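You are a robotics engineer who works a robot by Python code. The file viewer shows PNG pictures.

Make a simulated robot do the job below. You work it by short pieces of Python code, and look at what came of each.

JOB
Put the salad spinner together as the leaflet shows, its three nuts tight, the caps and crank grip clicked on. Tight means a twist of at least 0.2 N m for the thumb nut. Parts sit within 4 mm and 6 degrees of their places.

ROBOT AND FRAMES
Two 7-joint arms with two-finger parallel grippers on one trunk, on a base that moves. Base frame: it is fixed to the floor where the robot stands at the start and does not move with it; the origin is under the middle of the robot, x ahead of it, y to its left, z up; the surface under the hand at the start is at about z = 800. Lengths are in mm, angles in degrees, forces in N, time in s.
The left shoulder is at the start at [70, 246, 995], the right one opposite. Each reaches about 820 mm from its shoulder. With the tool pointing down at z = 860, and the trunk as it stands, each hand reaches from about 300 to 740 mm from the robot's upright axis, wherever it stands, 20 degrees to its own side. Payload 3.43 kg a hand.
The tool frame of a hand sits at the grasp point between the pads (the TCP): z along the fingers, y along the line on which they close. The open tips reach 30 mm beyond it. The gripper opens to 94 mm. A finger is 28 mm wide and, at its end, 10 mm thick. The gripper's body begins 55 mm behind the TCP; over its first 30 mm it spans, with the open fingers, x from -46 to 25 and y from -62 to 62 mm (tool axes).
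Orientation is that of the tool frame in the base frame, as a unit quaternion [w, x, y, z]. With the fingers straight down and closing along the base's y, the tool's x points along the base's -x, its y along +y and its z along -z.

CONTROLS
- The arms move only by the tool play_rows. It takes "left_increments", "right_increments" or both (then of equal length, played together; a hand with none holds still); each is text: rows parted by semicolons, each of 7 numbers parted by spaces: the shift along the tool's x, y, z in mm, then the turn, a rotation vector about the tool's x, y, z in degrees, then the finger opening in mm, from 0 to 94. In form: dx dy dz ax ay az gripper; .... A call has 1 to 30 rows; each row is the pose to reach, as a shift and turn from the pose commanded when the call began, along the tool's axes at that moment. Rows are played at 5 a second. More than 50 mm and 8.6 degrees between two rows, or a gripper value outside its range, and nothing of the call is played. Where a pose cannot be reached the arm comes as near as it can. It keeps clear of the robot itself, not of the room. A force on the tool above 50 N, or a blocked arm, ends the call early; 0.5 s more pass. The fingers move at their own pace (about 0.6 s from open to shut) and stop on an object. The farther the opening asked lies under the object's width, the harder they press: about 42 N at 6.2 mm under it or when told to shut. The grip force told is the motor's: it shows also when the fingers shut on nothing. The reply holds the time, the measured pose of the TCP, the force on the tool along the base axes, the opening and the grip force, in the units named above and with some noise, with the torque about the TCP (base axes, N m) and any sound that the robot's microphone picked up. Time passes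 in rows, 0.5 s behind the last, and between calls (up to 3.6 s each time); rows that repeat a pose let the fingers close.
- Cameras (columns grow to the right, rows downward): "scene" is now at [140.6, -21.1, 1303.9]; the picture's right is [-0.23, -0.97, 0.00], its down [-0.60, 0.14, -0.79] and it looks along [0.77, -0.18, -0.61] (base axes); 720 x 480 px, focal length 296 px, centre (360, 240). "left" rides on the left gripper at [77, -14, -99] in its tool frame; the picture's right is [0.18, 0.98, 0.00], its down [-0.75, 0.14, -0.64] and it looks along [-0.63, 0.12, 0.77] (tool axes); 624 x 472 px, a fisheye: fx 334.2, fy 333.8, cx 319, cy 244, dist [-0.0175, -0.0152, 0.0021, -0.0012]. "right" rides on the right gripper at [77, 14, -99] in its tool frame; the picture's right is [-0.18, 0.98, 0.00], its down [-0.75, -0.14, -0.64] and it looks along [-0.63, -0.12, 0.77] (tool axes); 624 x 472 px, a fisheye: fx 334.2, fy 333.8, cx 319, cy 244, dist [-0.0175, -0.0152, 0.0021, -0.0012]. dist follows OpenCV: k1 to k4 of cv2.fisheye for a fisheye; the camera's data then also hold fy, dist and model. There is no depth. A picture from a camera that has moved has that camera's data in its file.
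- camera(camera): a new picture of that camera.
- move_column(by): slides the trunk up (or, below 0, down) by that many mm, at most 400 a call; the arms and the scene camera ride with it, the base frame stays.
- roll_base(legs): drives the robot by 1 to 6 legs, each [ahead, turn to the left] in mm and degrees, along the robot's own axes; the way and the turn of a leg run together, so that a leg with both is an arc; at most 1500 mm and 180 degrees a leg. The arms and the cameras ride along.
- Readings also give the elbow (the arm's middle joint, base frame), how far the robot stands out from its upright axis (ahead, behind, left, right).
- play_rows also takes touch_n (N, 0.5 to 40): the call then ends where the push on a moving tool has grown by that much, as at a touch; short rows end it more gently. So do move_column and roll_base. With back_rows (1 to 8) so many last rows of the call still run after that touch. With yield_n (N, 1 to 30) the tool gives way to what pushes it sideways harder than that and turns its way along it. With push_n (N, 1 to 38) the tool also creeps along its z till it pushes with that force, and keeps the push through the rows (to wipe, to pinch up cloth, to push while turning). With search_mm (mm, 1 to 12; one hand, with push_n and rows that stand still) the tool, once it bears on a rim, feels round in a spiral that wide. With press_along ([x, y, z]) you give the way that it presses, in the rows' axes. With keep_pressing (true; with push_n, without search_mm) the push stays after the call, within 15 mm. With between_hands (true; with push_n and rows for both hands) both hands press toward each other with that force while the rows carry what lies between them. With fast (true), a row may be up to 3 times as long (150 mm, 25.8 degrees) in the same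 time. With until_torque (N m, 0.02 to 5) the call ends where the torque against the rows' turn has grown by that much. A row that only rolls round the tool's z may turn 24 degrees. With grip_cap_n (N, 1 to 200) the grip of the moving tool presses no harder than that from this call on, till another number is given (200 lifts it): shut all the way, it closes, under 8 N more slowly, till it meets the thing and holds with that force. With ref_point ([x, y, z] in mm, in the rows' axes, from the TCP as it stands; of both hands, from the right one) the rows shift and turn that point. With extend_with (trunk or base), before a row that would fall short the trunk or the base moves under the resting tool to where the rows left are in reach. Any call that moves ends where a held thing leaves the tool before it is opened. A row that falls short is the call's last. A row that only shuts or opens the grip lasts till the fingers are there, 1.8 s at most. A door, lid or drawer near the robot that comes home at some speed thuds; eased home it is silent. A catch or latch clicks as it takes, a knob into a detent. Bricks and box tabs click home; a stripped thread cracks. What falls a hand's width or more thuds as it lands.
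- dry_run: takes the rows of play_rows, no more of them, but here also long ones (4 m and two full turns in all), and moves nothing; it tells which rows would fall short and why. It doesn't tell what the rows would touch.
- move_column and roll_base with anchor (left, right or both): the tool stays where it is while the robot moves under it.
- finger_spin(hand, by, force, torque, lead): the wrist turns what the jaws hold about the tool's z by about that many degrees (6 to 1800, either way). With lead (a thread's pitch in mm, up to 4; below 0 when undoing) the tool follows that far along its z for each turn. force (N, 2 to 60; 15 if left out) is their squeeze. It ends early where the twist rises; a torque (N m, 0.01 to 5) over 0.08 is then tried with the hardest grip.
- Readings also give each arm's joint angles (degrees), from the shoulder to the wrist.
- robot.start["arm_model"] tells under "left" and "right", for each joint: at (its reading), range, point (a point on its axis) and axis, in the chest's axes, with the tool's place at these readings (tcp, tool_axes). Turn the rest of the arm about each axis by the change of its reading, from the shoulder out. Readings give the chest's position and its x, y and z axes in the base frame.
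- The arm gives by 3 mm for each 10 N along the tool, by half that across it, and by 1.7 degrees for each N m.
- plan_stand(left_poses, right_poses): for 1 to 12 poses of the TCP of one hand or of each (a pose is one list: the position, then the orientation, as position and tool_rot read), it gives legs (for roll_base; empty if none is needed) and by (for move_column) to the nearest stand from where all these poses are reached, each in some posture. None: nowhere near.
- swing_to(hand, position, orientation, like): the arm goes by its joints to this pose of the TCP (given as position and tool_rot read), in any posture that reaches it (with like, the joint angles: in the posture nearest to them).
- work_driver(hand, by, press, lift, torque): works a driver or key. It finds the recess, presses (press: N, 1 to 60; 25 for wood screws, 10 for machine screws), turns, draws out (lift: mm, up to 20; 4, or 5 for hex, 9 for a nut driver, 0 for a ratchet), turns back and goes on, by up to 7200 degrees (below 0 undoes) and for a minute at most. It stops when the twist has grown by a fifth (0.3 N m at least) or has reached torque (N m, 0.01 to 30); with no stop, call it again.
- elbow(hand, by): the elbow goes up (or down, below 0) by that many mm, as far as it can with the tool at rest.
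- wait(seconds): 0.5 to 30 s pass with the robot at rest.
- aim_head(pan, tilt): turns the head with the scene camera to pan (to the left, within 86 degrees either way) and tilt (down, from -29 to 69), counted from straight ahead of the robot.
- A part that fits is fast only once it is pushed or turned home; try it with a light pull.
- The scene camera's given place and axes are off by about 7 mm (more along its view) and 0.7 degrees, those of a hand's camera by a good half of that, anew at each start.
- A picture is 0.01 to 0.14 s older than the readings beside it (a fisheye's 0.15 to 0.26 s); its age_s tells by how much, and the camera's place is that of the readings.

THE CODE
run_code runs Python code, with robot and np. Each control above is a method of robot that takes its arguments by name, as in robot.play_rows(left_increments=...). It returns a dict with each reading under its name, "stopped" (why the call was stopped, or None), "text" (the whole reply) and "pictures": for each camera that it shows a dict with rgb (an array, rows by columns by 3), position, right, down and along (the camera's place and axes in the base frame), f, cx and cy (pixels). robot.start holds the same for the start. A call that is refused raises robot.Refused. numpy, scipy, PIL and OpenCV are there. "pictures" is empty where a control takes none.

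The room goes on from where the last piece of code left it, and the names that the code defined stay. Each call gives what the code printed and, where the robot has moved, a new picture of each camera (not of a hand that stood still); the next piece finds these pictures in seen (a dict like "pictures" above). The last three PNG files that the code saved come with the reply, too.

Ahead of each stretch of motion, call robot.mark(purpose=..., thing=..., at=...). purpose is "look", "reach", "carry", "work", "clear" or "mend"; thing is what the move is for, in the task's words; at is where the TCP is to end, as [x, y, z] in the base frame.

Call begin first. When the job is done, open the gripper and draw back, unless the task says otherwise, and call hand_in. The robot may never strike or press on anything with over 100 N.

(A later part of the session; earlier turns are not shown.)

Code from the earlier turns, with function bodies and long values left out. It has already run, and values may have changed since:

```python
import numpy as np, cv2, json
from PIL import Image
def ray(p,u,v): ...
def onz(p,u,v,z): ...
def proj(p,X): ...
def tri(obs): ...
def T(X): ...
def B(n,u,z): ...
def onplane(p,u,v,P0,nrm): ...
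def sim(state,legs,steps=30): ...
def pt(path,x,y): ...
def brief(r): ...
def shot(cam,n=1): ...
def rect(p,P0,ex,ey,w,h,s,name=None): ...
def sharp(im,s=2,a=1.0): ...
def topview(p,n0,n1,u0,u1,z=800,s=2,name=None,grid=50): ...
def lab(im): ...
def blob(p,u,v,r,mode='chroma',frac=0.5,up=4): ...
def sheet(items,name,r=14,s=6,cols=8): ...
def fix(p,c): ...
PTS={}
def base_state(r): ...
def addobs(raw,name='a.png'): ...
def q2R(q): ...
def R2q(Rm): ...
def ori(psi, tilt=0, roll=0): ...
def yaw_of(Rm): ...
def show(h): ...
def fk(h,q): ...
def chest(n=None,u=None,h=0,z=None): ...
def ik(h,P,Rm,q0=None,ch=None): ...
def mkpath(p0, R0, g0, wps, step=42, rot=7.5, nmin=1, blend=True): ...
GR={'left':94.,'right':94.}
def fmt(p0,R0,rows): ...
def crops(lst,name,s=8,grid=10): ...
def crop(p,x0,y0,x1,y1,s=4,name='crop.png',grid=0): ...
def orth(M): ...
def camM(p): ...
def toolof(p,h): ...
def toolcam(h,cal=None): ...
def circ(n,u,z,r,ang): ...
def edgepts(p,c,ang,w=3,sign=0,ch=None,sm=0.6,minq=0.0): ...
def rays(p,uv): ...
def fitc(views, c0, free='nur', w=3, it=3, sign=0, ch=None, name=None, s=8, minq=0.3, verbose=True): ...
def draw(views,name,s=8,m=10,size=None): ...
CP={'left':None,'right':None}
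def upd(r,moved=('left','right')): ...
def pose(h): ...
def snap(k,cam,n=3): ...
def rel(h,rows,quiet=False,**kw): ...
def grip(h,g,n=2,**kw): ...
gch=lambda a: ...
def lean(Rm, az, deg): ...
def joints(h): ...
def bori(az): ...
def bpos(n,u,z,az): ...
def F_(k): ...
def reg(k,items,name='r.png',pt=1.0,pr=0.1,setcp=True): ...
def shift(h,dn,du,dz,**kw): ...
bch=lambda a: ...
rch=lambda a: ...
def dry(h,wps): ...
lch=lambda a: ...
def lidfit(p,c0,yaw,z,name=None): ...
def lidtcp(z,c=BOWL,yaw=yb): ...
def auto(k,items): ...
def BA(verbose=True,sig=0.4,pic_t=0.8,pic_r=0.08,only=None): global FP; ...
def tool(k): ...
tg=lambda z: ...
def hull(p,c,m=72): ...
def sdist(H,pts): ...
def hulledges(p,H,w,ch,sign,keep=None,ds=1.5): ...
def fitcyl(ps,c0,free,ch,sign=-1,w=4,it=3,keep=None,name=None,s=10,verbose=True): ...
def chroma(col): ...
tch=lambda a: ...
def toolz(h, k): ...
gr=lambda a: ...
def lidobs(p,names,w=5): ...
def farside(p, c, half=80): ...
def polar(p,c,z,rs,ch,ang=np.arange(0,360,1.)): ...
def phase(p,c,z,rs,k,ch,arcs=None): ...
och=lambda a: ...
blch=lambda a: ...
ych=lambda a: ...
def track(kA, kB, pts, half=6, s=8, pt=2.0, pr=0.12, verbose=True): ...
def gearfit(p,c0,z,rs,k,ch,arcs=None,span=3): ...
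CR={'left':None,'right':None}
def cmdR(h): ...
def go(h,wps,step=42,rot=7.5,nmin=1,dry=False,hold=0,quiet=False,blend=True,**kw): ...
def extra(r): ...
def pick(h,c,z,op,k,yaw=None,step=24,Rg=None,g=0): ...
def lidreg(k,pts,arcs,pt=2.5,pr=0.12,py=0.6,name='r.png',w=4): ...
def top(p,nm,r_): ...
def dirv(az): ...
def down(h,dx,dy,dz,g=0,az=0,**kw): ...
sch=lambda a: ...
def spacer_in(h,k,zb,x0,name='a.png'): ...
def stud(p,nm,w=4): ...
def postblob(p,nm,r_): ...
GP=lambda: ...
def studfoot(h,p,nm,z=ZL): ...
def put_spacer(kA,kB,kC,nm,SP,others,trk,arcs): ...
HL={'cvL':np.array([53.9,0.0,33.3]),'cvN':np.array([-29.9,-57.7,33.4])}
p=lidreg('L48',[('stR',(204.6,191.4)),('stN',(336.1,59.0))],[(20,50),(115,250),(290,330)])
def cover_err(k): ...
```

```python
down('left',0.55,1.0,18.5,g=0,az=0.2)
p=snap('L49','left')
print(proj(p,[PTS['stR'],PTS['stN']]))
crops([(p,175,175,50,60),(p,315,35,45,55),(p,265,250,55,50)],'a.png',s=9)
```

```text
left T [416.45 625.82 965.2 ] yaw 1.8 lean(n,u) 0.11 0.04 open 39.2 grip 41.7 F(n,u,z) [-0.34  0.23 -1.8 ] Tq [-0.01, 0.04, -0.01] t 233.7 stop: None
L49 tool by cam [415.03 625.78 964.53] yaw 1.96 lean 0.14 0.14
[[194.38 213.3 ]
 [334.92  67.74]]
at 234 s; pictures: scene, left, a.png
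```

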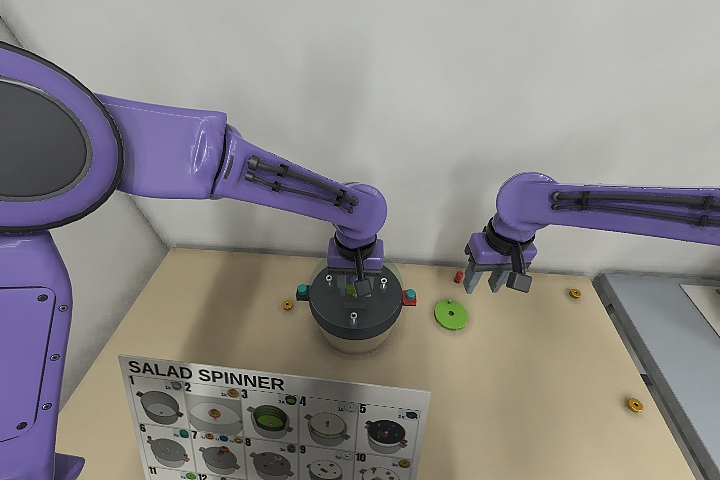

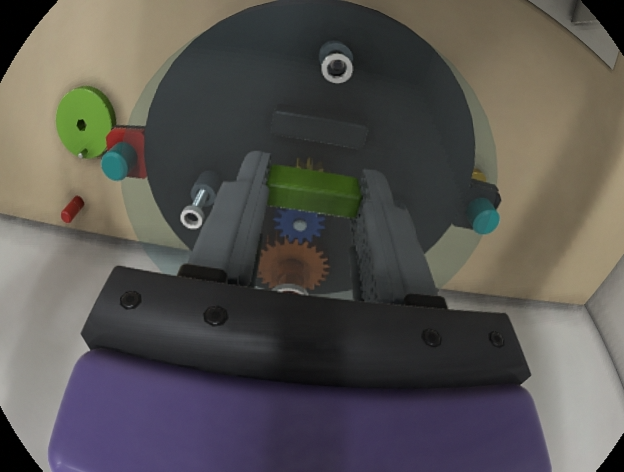

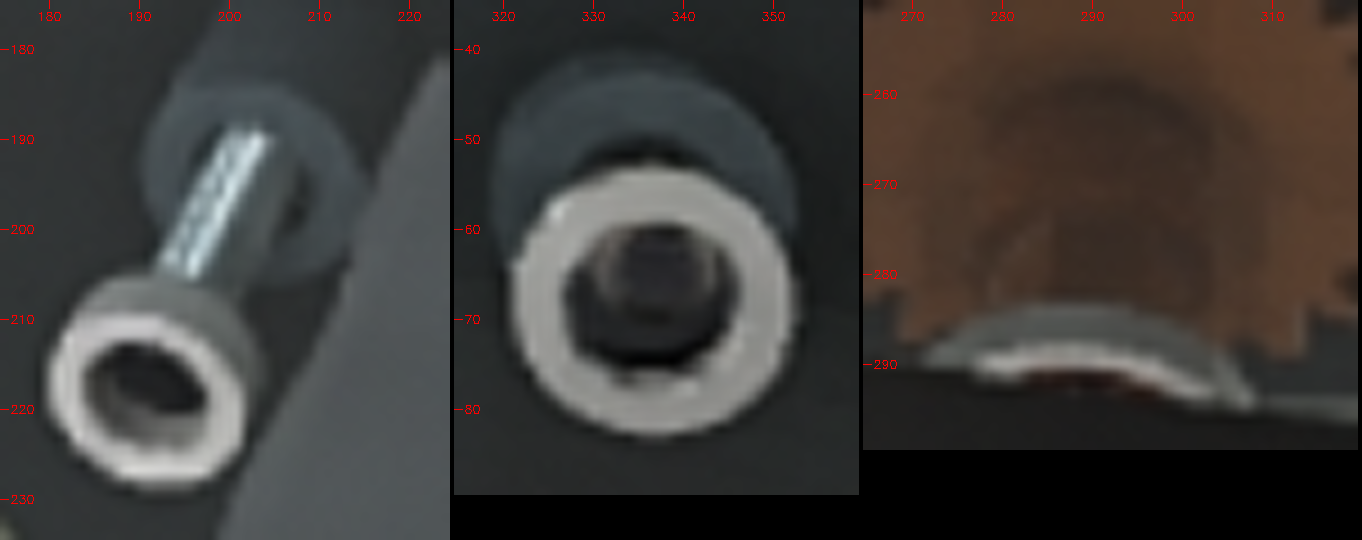

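```python
p=lidreg('L49',[('stN',(337.0,64.2))],[(20,50),(115,250),(290,330)])
E=cover_err('L49')
p=track('L48','L49',[(B(438,511,909),11),(B(429.5,742,909),11),(B(390,600,905),8),(B(390,652,905),8),(B(448.5,569.3,909),9),(B(460.6,627.4,904),8)])
E=cover_err('L49')
```

```text
lidreg L49 pt res px [-0.1, 0.2] edge mad 0.16 50 tool [416.47 625.21 965.78] shift [ 1.44 -0.57  1.25] dyaw 0.03
cvL pred [362.67 623.44 932.37] fit [362.9  623.47 932.37   6.12] stud - hole [-0.37  0.53]
cvN pred [448.41 568.68 932.29] fit [448.77 568.71 932.29   5.99] stud - hole [-0.28  0.58]
track L48 L49 5 pts, max res px 0.69 tool [416.27 625.48 966.01]
cvL pred [362.51 623.39 932.56] fit [362.76 623.42 932.56   6.12] stud - hole [-0.22  0.59]
cvN pred [448.46 568.95 932.74] fit [448.84 568.98 932.74   6.  ] stud - hole [-0.35  0.31]
at 234 s; pictures: r.png
```

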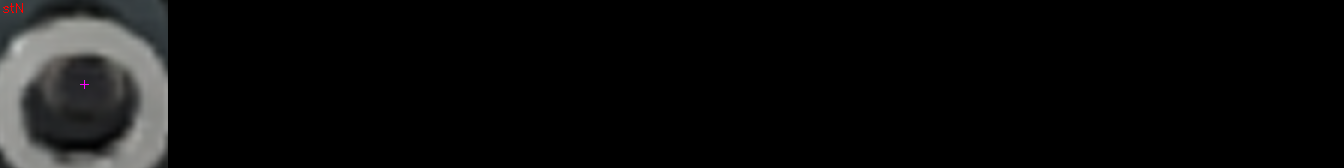

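```python
rel('left',[[0.3,0.5,z,0,0,0,0] for z in (2,4.5,7,11,15,18,20,22,23)],touch_n=4)
p=snap('L50','left')
crops([(p,170,180,50,60),(p,312,38,50,55),(p,260,255,60,50)],'a.png',s=8)
```

```text
left T [417.13 625.22 947.5 ] yaw 1.8 lean(n,u) 0.11 0.04 open 39.2 grip 41.9 F(n,u,z) [ 0.51  0.33 -1.4 ] Tq [0.01, 0.01, 0.0] t 235.9 stop: stopped in row 9 (left hand): the force on the tool changed by as much as was asked; the commanded pose now lies on the row's line, as far along as the tool got
L50 tool by cam [415.8  625.82 947.26] yaw 1.92 lean 0.09 0.13
at 236 s; pictures: scene, left, a.png
```

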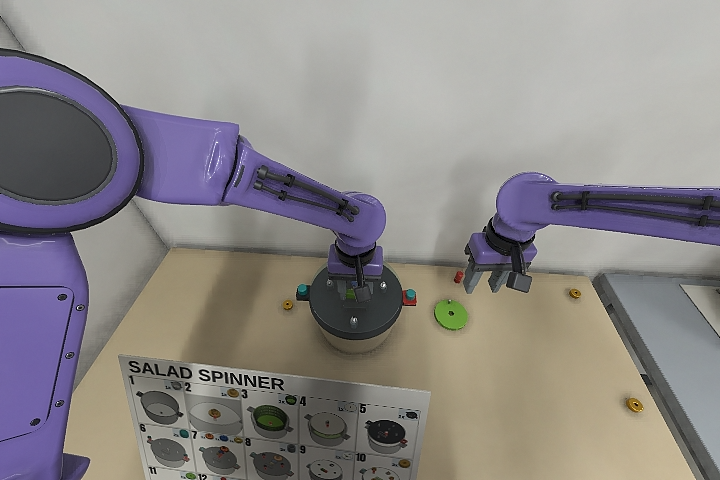

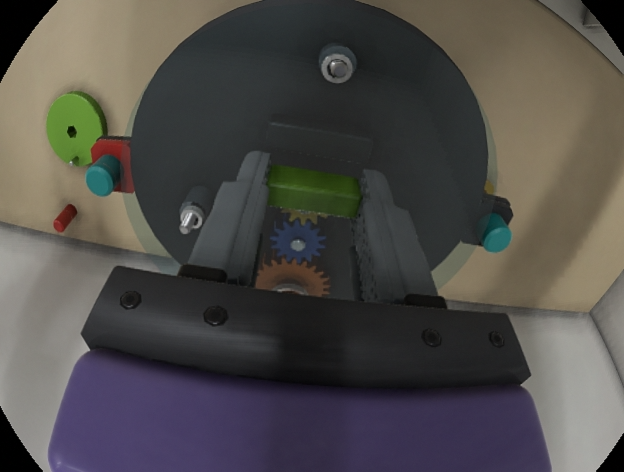

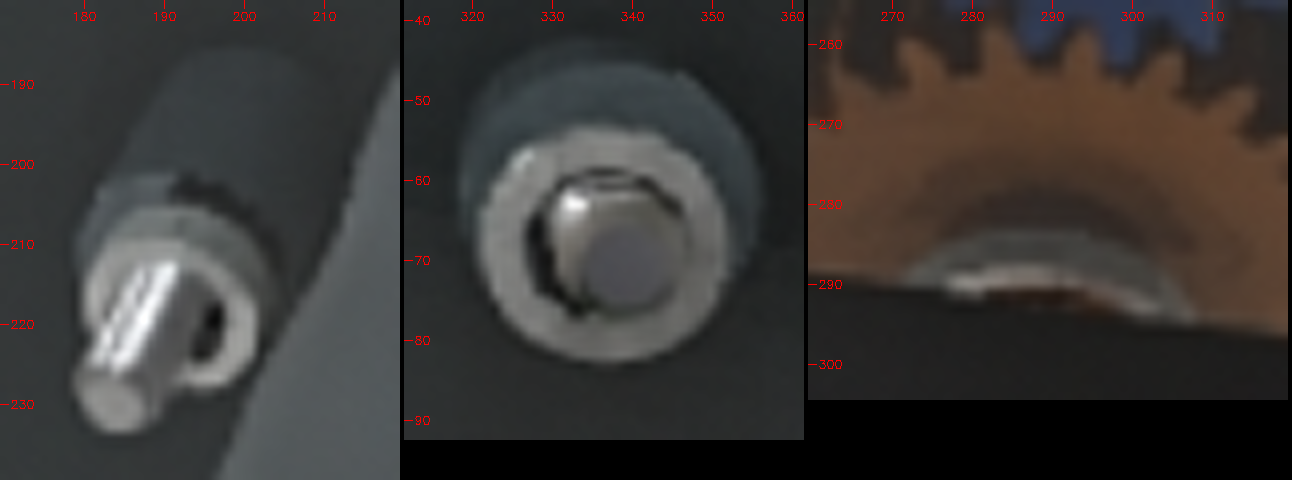

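```python
print([ (round(j['at'],1),j['range']) for j in robot.start['arm_model']['left']['joints']] if 'joints' in robot.start['arm_model']['left'] else robot.start['arm_model']['left'])
joints('left'); joints('right')
Rn=lean(ori(-90),90,4)
dry('left',[(B(416,630,990),ori(0)),(B(450,810,975),ori(-70)),(B(454,812,865),Rn),(B(454,809,812),Rn),(B(454,815,975),Rn),(B(444,690,985),ori(-60)),(B(444,684,955),ori(0))])
dry('left',[(B(416,630,990),ori(0)),(B(430,780,975),ori(-70)),(B(429,765,910),lean(ori(-88),92,30))])
dry('right',[(B(438,480,960),ori(90)),(B(438,500,914),ori(92))])
```

```text
{'at': [155.03, 27.46, 27.64, 90.71, -6.78, -94.56, 53.61], 'range': [[-66.0, 170.0], [-23.0, 147.0], [-147.0, 147.0], [2.0, 144.0], [-164.0, 164.0], [-164.0, 164.0], [-172.0, 172.0]], 'point': [[69.9, 177.1, 0.1], [69.9, 246.4, 0.1], [102.4, 286.4, 69.9], [204.8, 367.7, 227.6], [311.3, 336.5, 231.1], [513.5, 241.6, 187.9], [513.5, 241.6, 132.9]], 'axis': [[0.0, -1.0, 0.0001], [-0.9066, 0.0, 0.422], [-0.3745, -0.4612, -0.8044], [0.2481, 0.7861, -0.5662], [-0.8887, 0.4173, 0.1899], [-0.6973, -0.5138, 0.4998], [-0.0007, 0.0001, 1.0]], 'slides': [False, False, False, False, False, False, False], 'tcp': [513.6, 241.6, -2.1], 'tool_axes': [[-1.0, -0.0003, -0.0007], [-0.0003, 1.0, -0.0001], [0.0007, -0.0001, -1.0]]}
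left q [139.0, -4.1, 32.1, 100.0, -11.6, -52.6, 62.0] elbow [ 231.  800. 1354.] wrist [ 416.  626. 1138.] stands [536.0, 272.0, 309.0, 482.0] chest [ -48.5  590.8 1154.3]
right q [139.8, 36.1, 33.9, 109.4, -36.2, -72.8, 57.3] elbow [ 199.  186. 1324.] wrist [ 430.  384. 1181.] stands [536.0, 272.0, 309.0, 482.0] chest [ -48.5  590.8 1154.3]
every row is in reach
every row is in reach
every row is in reach
at 236 s; pictures: scene
```

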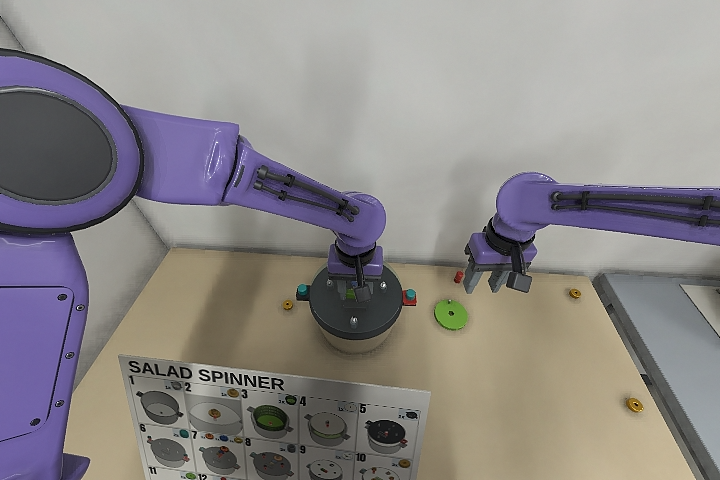

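```python
robot.mark(purpose='clear',thing='cover',at=B(418,634,985).tolist())
rel('left',[[0,0,0.8,0,0,0,0],[0,0,0.8,0,0,0,54]],quiet=True); show('left')
robot.mark(purpose='reach',thing='thumb nut',at=B(454,807,812).tolist())
Rn=lean(ori(-90),90,4)
go('left',[(B(416.5,627,985),ori(-2),54),(B(440,760,985),ori(-58),50),(B(454,815,945),lean(ori(-86),90,3),46),(B(454,812,858),Rn,44)],hold=1)
p=snap('L51','left'); s=snap('S11','scene'); crop(p,0,0,624,472,2,'a.png',50); crop(s,220,200,420,360,6,'b.png',20)
```

```text
left T [416.71 626.87 947.1 ] yaw 1.8 lean(n,u) 0.17 0.19 open 54.3 grip 0.1 F(n,u,z) [ 0.43 -1.37  0.3 ] Tq [-0.01, 0.01, -0.01] t 236.6 stop: None
left T [453.24 811.67 858.4 ] yaw -90.2 lean(n,u) 0.22 -3.73 open 44.4 grip 0.1 F(n,u,z) [ 0.76 -0.39  0.1 ] Tq [0.01, -0.02, 0.01] t 240.5 stop: None
L51 tool by cam [452.46 811.91 858.87] yaw -90.23 lean 0.15 -3.75
at 240 s; pictures: scene, left, a.png, b.png
```

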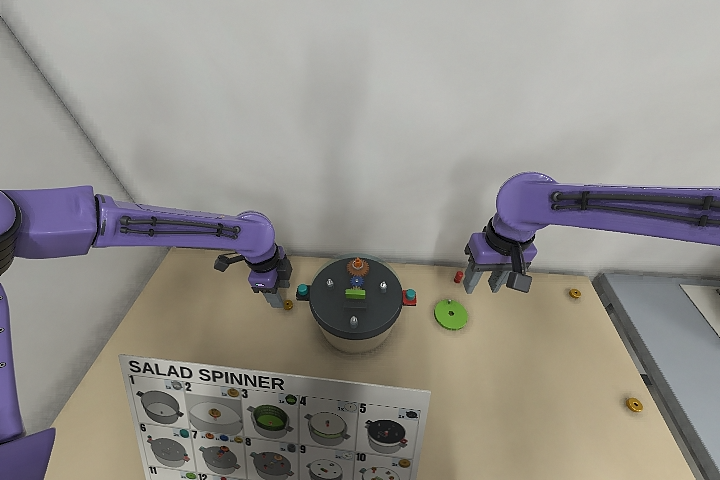

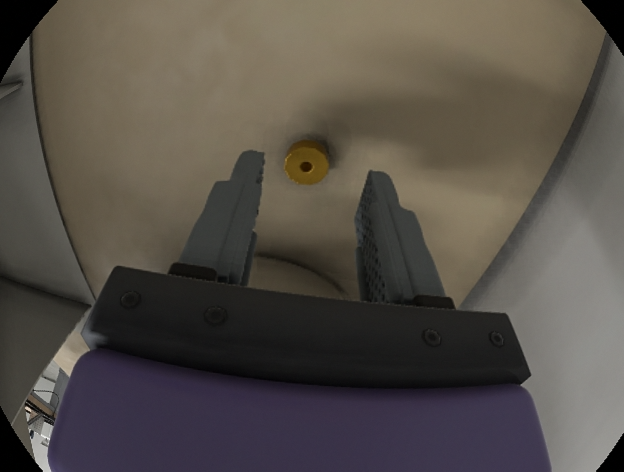

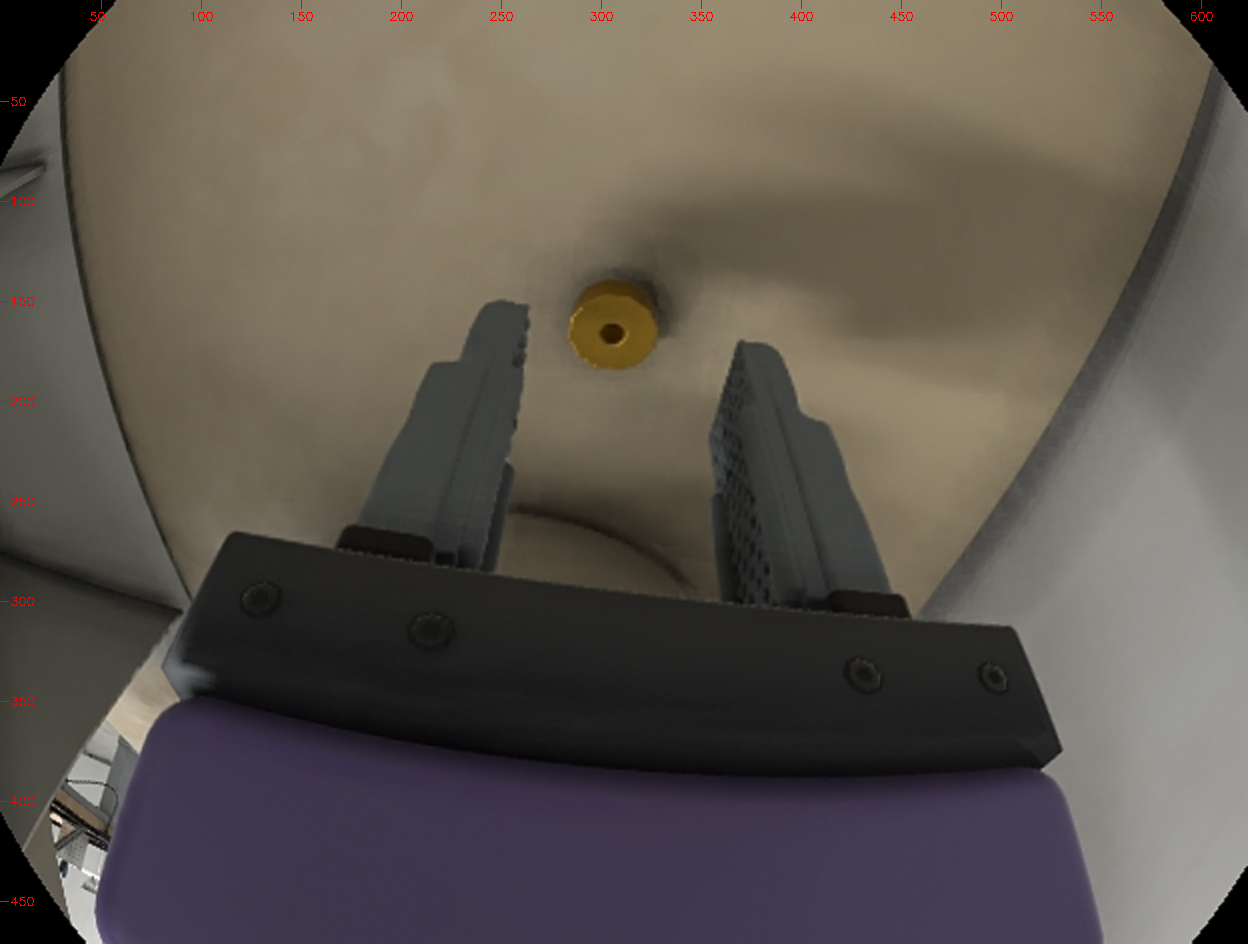

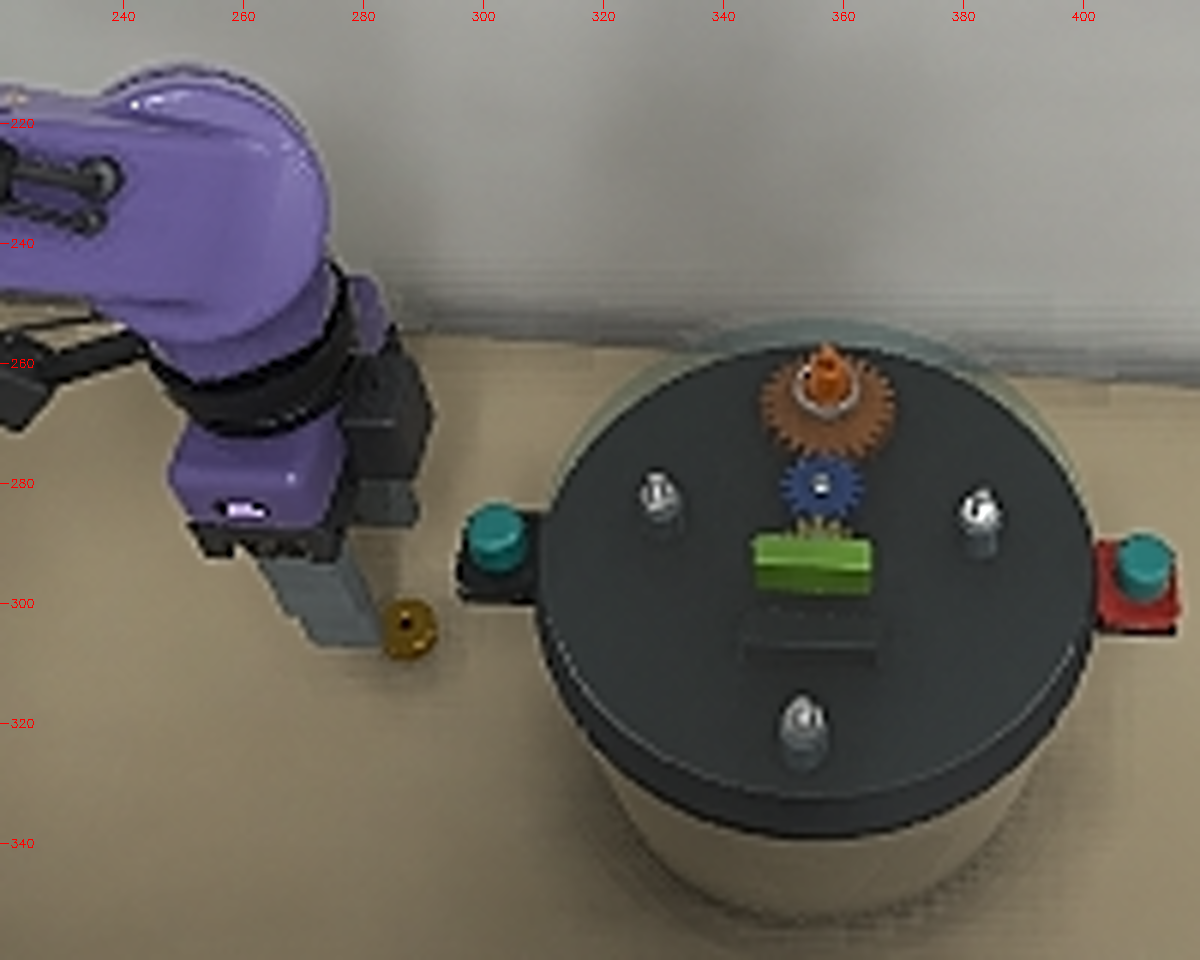

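```python
P_,Rm=tool('L51')
X=T(onz(p,306.3,166,792)); print(X)
c=fitc([(p,[(180,360)])],(X[0],X[1],792,12.5),'nur',w=3,sign=0,ch=ych,name=None)
c2=fitc([(p,None)],(X[0],X[1],792,2.9),'nur',w=2,sign=1,ch=gr,name=None)
cy=fitcyl([p],(c[0],c[1],779,792,12.5),'nutr',ych,name='c.png',s=14)
im=crop(s,250,230,330,320,10,None,10)
for x in (-46,):
  for y in (-22,22):
    for z in (-55,-85,-100,-115):
        q=(proj(s,P_+Rm.apply([x,y,z]))-[250,230]+.5)*10; cv2.circle(im,(int(q[0]),int(q[1])),3,(255,0,0) if y<0 else (0,255,0),-1)
for x in (-14,14):
    for y in (-32,):
        q=(proj(s,P_+Rm.apply([x,y,30]))-[250,230]+.5)*10; cv2.circle(im,(int(q[0]),int(q[1])),3,(255,255,0),-1)
for X in [B(413,759,894),B(445,759,894),B(429.5,742,909),B(454,800.7,792)]:
    q=(proj(s,X)-[250,230]+.5)*10; cv2.circle(im,(int(q[0]),int(q[1])),3,(255,0,255),-1)
Image.fromarray(im).save('b.png'); crop(p,275,130,340,195,12,'a.png',10);
```

```text
[450.72 798.79 792.  ]
circle [450.35 798.73 792.    12.31] mad px 0.12 n 45
circle [450.38 798.45 792.     3.32] mad px 0.11 n 90
cyl [450.66 796.41 779.   788.25  12.49] mad 0.16 89
at 240 s; pictures: c.png, b.png, a.png
```

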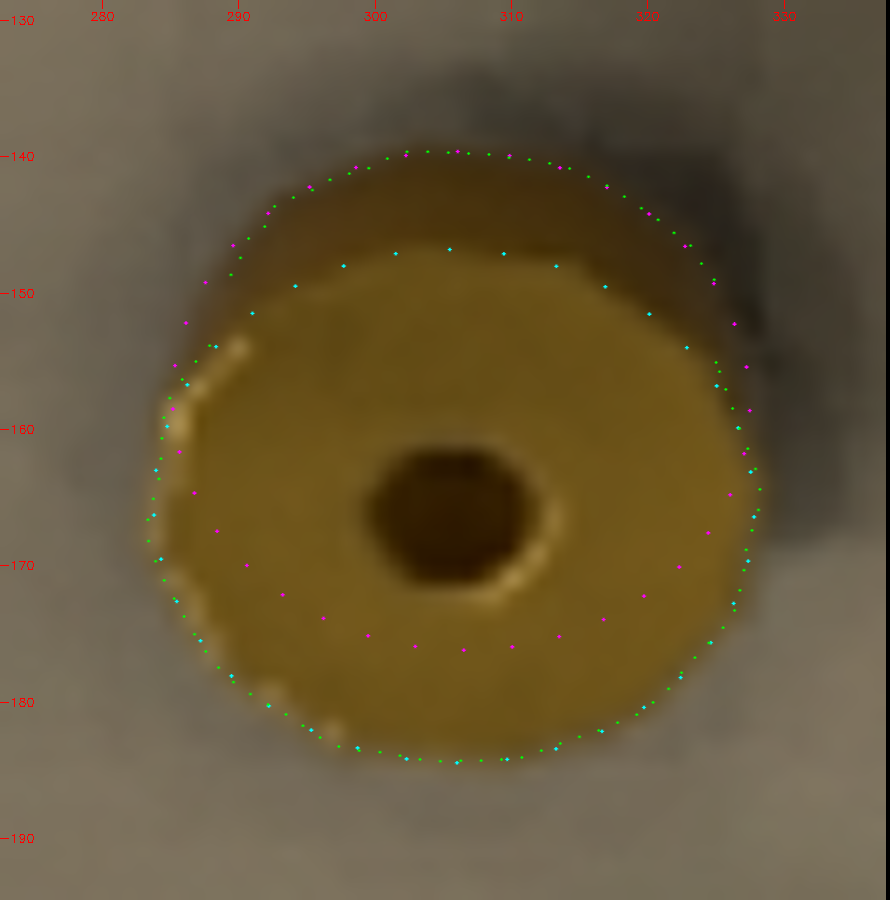

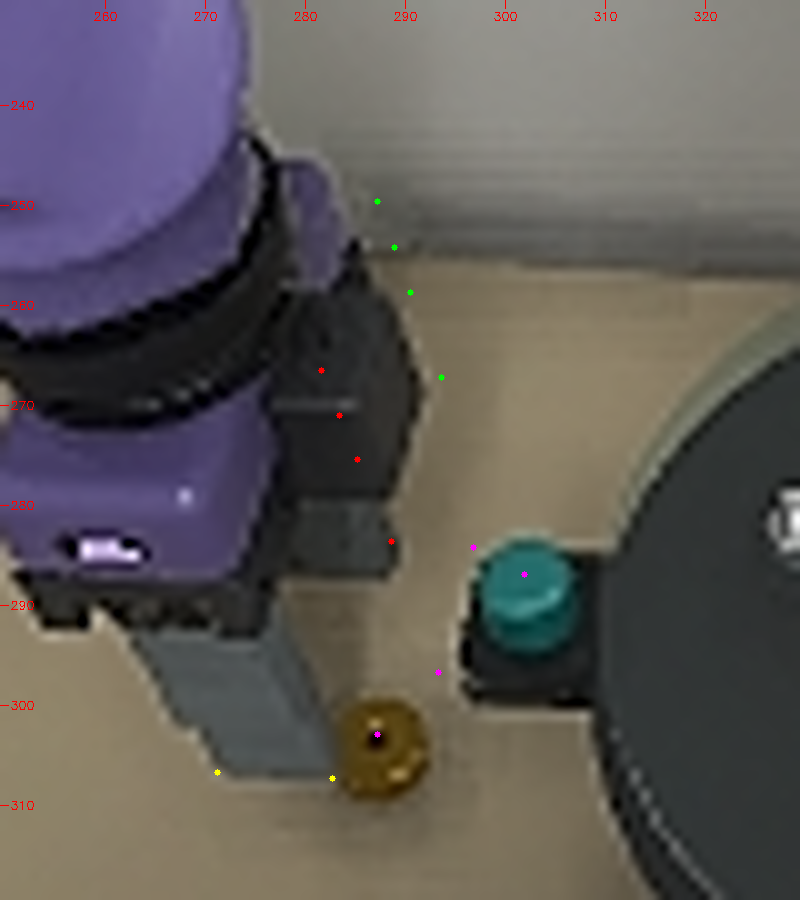

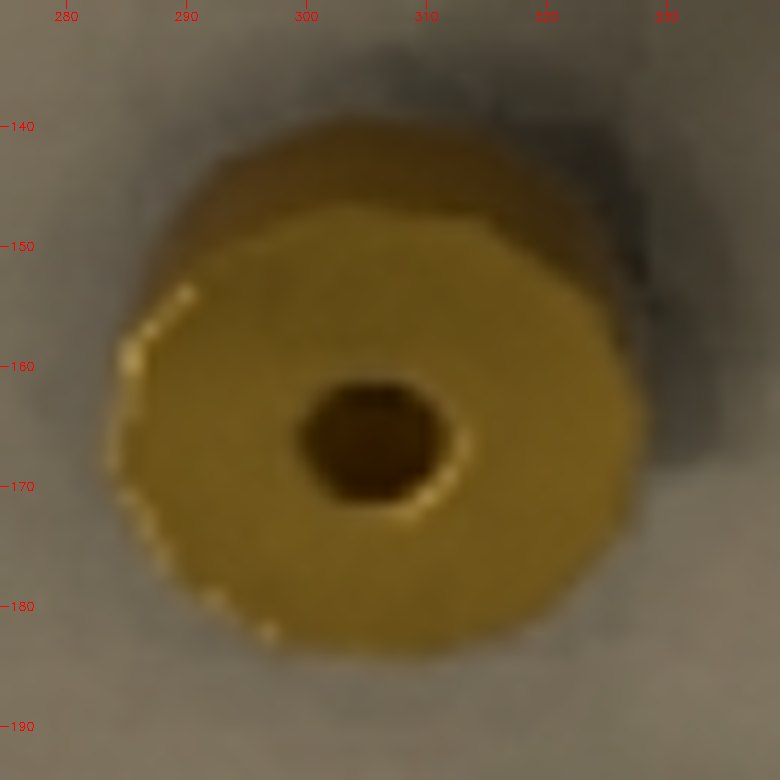

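```python
robot.mark(purpose='reach',thing='thumb nut',at=B(450.6,807.3,812).tolist())
r=go('left',[(B(451,809,835),ori(-90),42),(B(450.6,807.3,812.0),ori(-90),40)],step=12,touch_n=5)
if not r['stopped']:
    grip('left',0,1)
p=snap('L52','left'); s=snap('S12','scene'); crops([(p,255,135,110,80)],'a.png',s=10); crop(s,250,240,330,320,10,'b.png',10);
```

```text
left T [451.2  807.38 811.  ] yaw -90.1 lean(n,u) 0.06 -0.15 open 41.1 grip 0.1 F(n,u,z) [-0.79 -0.18  0.3 ] Tq [0.03, -0.02, 0.02] t 243.0 stop: None
left T [451.34 807.37 810.6 ] yaw -90.1 lean(n,u) 0.06 -0.15 open 23.3 grip 41.9 F(n,u,z) [0.38 0.62 0.7 ] Tq [-0.01, -0.02, -0.01] t 243.6 stop: None
L52 tool by cam [451.27 808.53 810.26] yaw -90.23 lean -0.01 -0.20
at 244 s; pictures: scene, left, a.png, b.png
```

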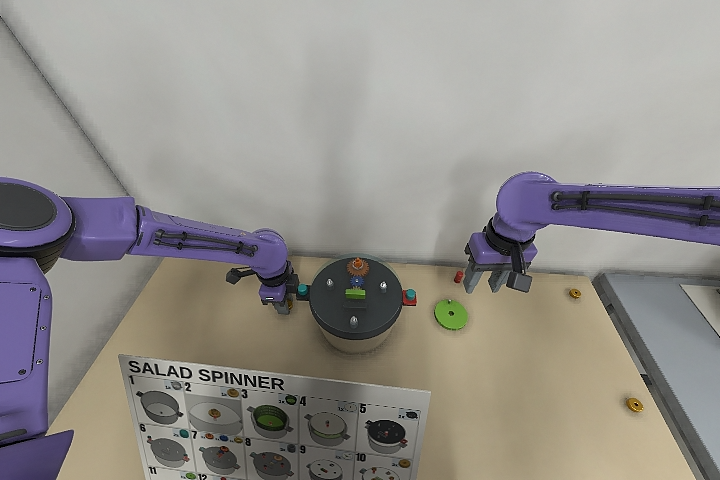

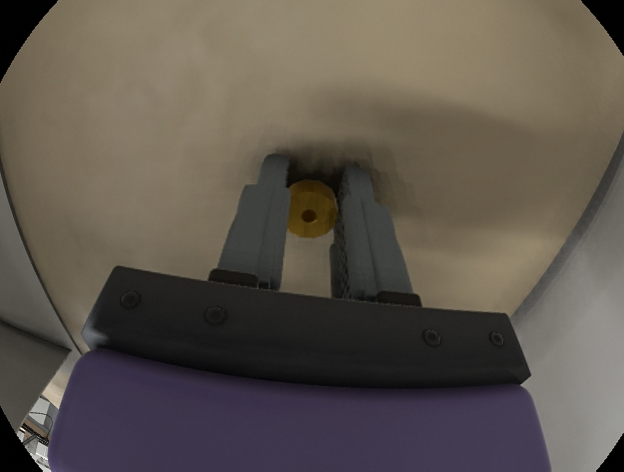

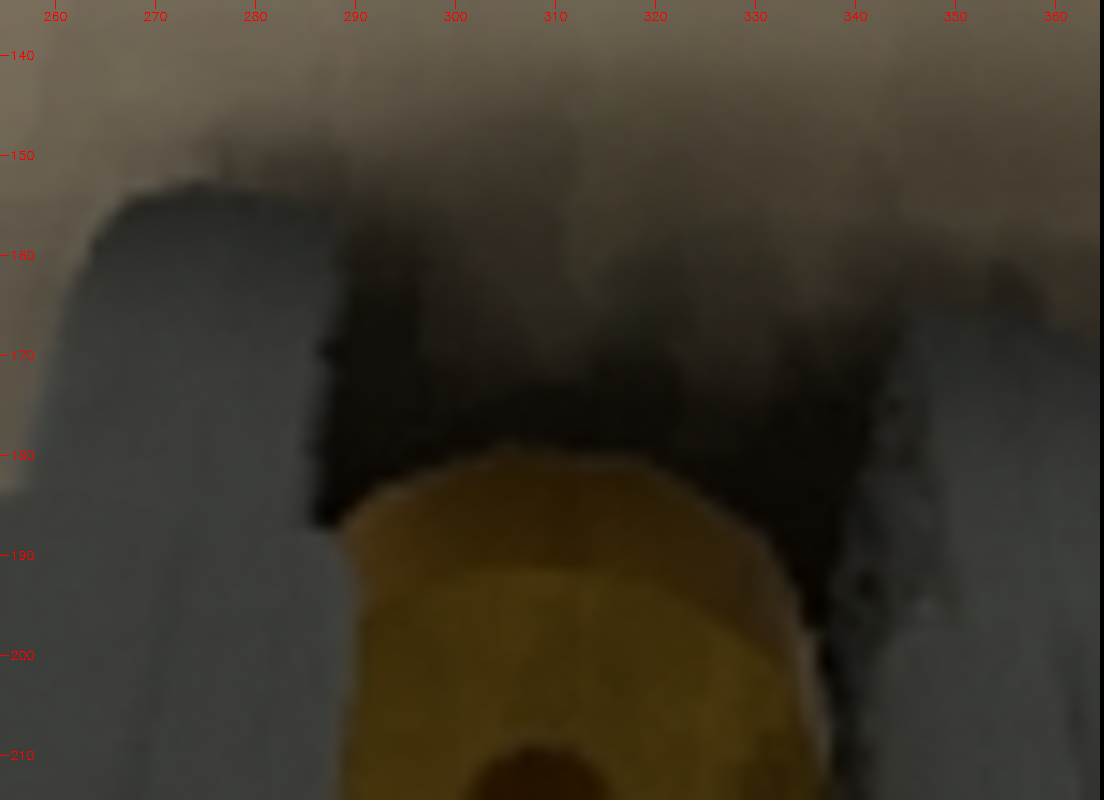

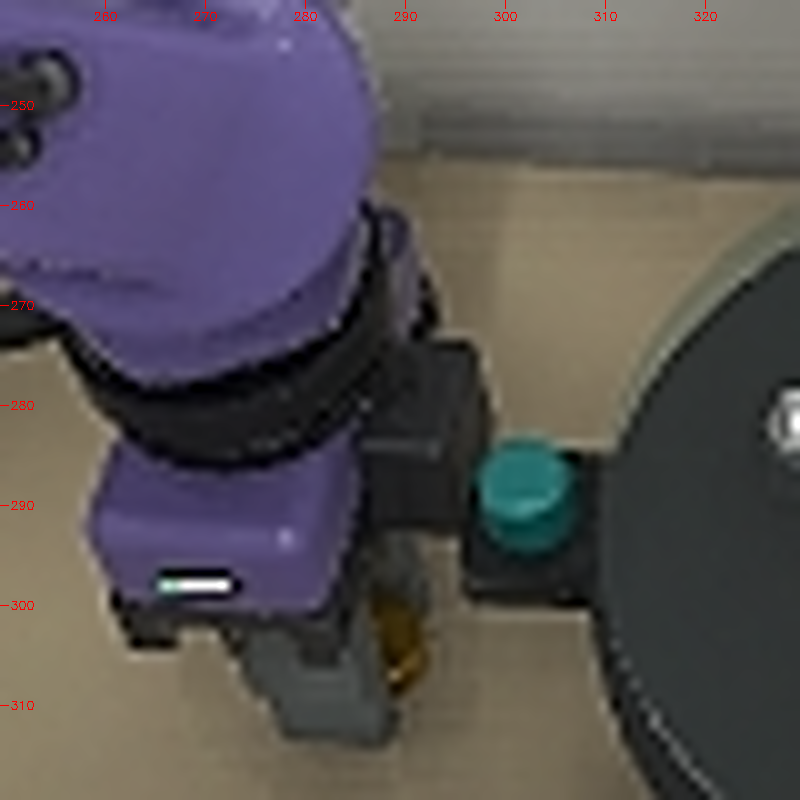

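```python
p=F_('L52'); p1=F_('L51'); P_,Rm=tool('L52')
for z in (789,791,792,793,795):
    X=T(onz(p,308.8,215.8,z)); X1=T(onz(p1,305.7,166.3,z))
    a=fitc([(p,None)],(X[0],X[1],z,3.2),'nur',w=2,sign=1,ch=gr,verbose=False)
    b=fitc([(p,[(215,325)])],(X[0],X[1],z,12.3),'nur',w=2,sign=0,ch=ych,verbose=False)
    a1=fitc([(p1,None)],(X1[0],X1[1],z,3.2),'nur',w=2,sign=1,ch=gr,verbose=False)
    b1=fitc([(p1,[(180,360)])],(X1[0],X1[1],z,12.3),'nur',w=2,sign=0,ch=ych,verbose=False)
    print(z,'bore',a.round(2),'rim',b.round(2),'| L51 bore',a1.round(2),'rim r %.2f'%b1[3],'in tool',Rm.inv().apply(B(*a[:3])-P_).round(2))
pp=dict(p,rgb=np.clip(np.asarray(p['rgb']).astype(float)*2.2,0,255).astype(np.uint8)); crop(pp,275,170,345,245,12,'a.png',10);
```

```text
789 bore [451.61 798.72 789.     3.36] rim [451.36 799.34 789.    12.79] | L51 bore [450.56 796.71 789.     3.38] rim r 12.54 in tool [-9.73  0.38 21.29]
791 bore [451.41 800.12 791.     3.3 ] rim [451.17 800.73 791.    12.58] | L51 bore [450.44 797.87 791.     3.34] rim r 12.39 in tool [-8.34  0.17 19.29]
792 bore [451.31 800.82 792.     3.27] rim [451.07 801.42 792.    12.47] | L51 bore [450.38 798.45 792.     3.32] rim r 12.31 in tool [-7.65  0.07 18.29]
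793 bore [451.21 801.52 793.     3.25] rim [450.98 802.12 793.    12.36] | L51 bore [450.32 799.03 793.     3.3 ] rim r 12.24 in tool [-6.95 -0.03 17.29]
795 bore [451.02 802.92 795.     3.19] rim [450.78 803.5  795.    12.15] | L51 bore [450.2  800.2  795.     3.26] rim r 12.08 in tool [-5.56 -0.23 15.28]
at 244 s; pictures: a.png
```

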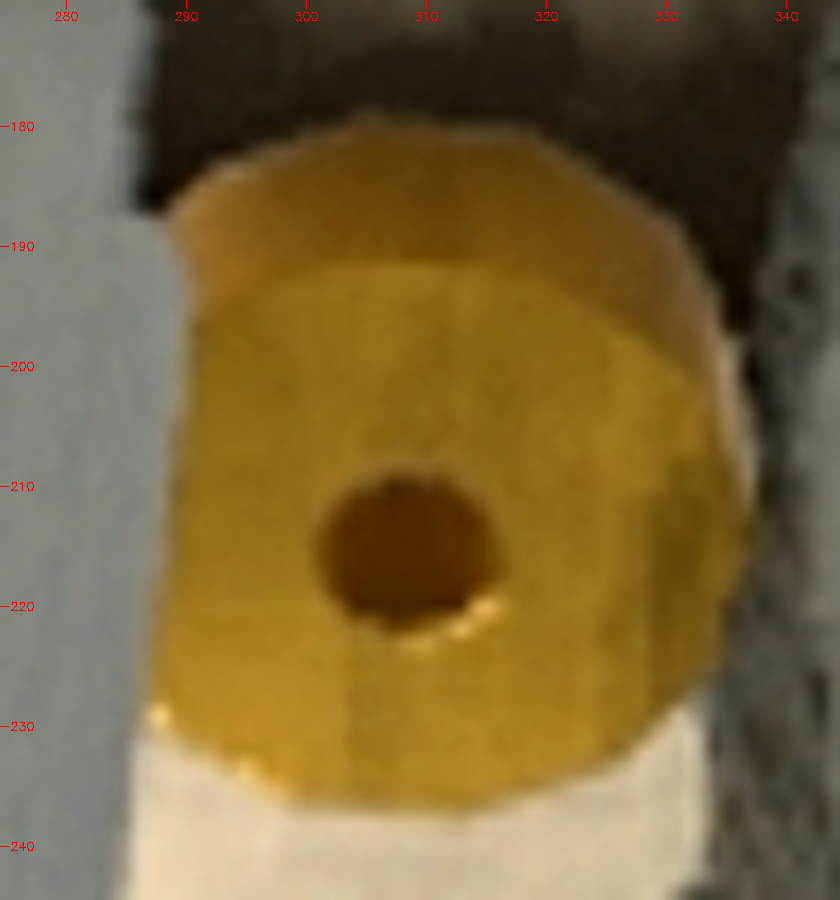

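```python
def go2(W,step=42,rot=7.5,hold=0,dry=False,quiet=False,**kw):
    rows={}; st={}
    for h,wps in W.items():
        p0=pose(h)[0]; R0=cmdR(h); w2=[]; Rl=R0; gl=GR[h]
        for w in wps:
            Rl=w[1] if len(w)>1 and w[1] is not None else Rl; gl=w[2] if len(w)>2 and w[2] is not None else gl; w2.append((w[0],Rl,gl))
        st[h]=(p0,R0,w2,Rl,gl); rows[h]=mkpath(p0,R0,GR[h],w2,step,rot,1,True)
    n=max(len(r) for r in rows.values())
    for h in W:
        p0,R0,w2,_,_=st[h]; r_=mkpath(p0,R0,GR[h],w2,step,rot,n,True); r_=r_ if len(r_)<=n else rows[h]; rows[h]=r_+[r_[-1]]*(n+hold-len(r_))
    args={h+'_increments':fmt(st[h][0],st[h][1],rows[h]) for h in W}
    if dry: print(n,robot.dry_run(**args)['text']); return
    r=upd(robot.play_rows(**args,**kw),moved=tuple(W))
    for h in W:
        GR[h]=st[h][4]; CR[h]=st[h][3]
        if not quiet: show(h)
    if not quiet: extra(r)
    return r
NV=np.array([-8.45,0.15,19.5])
def over(st,Rm,v,z): 
    X=PTS[st]-Rm.apply([v[0],v[1],0]); X[2]=z; return X
CP['right']=None
W={'left':[(B(451.3,810,865),ori(-90),0),(B(449,790,975),ori(-62),0),(over('stL',ori(0),NV,984),ori(0),0)],
   'right':[(B(438,440,992),ori(55),50),(B(438.5,499,962),ori(92),56)]}
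go2(W,dry=True)
```

```text
15 every row is in reach
at 244 s; pictures: scene
```

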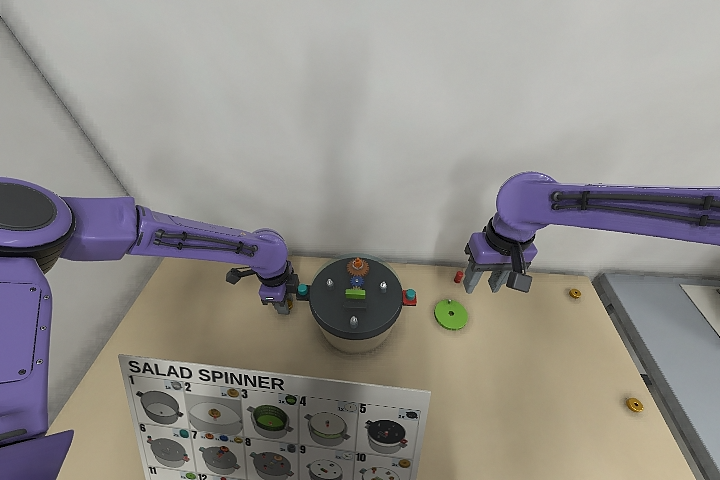

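```python
robot.mark(purpose='carry',thing='thumb nut',at=over('stL',ori(0),NV,955).tolist())
go2(W,hold=1)
p=snap('L53','left'); q=snap('R41','right'); crop(p,0,0,624,472,2,'a.png',50); crop(q,0,0,624,472,2,'b.png',50);
```

```text
left T [436.78 681.63 984.4 ] yaw 0.4 lean(n,u) 0.08 -0.21 open 23.3 grip 42.0 F(n,u,z) [ 0.   0.  -0.3] Tq [0.01, 0.01, -0.01] t 247.3 stop: None
right T [438.02 499.29 962.8 ] yaw 91.9 lean(n,u) -0.36 0.03 open 56.6 grip 0.0 F(n,u,z) [-0.08 -0.21  0.  ] Tq [0.02, 0.04, 0.01] t 247.3 stop: None
L53 tool by cam [436.47 682.23 984.87] yaw 0.17 lean 0.08 -0.15
R41 tool by cam [437.75 499.02 961.42] yaw 92.08 lean -0.37 0.14
at 247 s; pictures: scene, right, left, a.png, b.png
```

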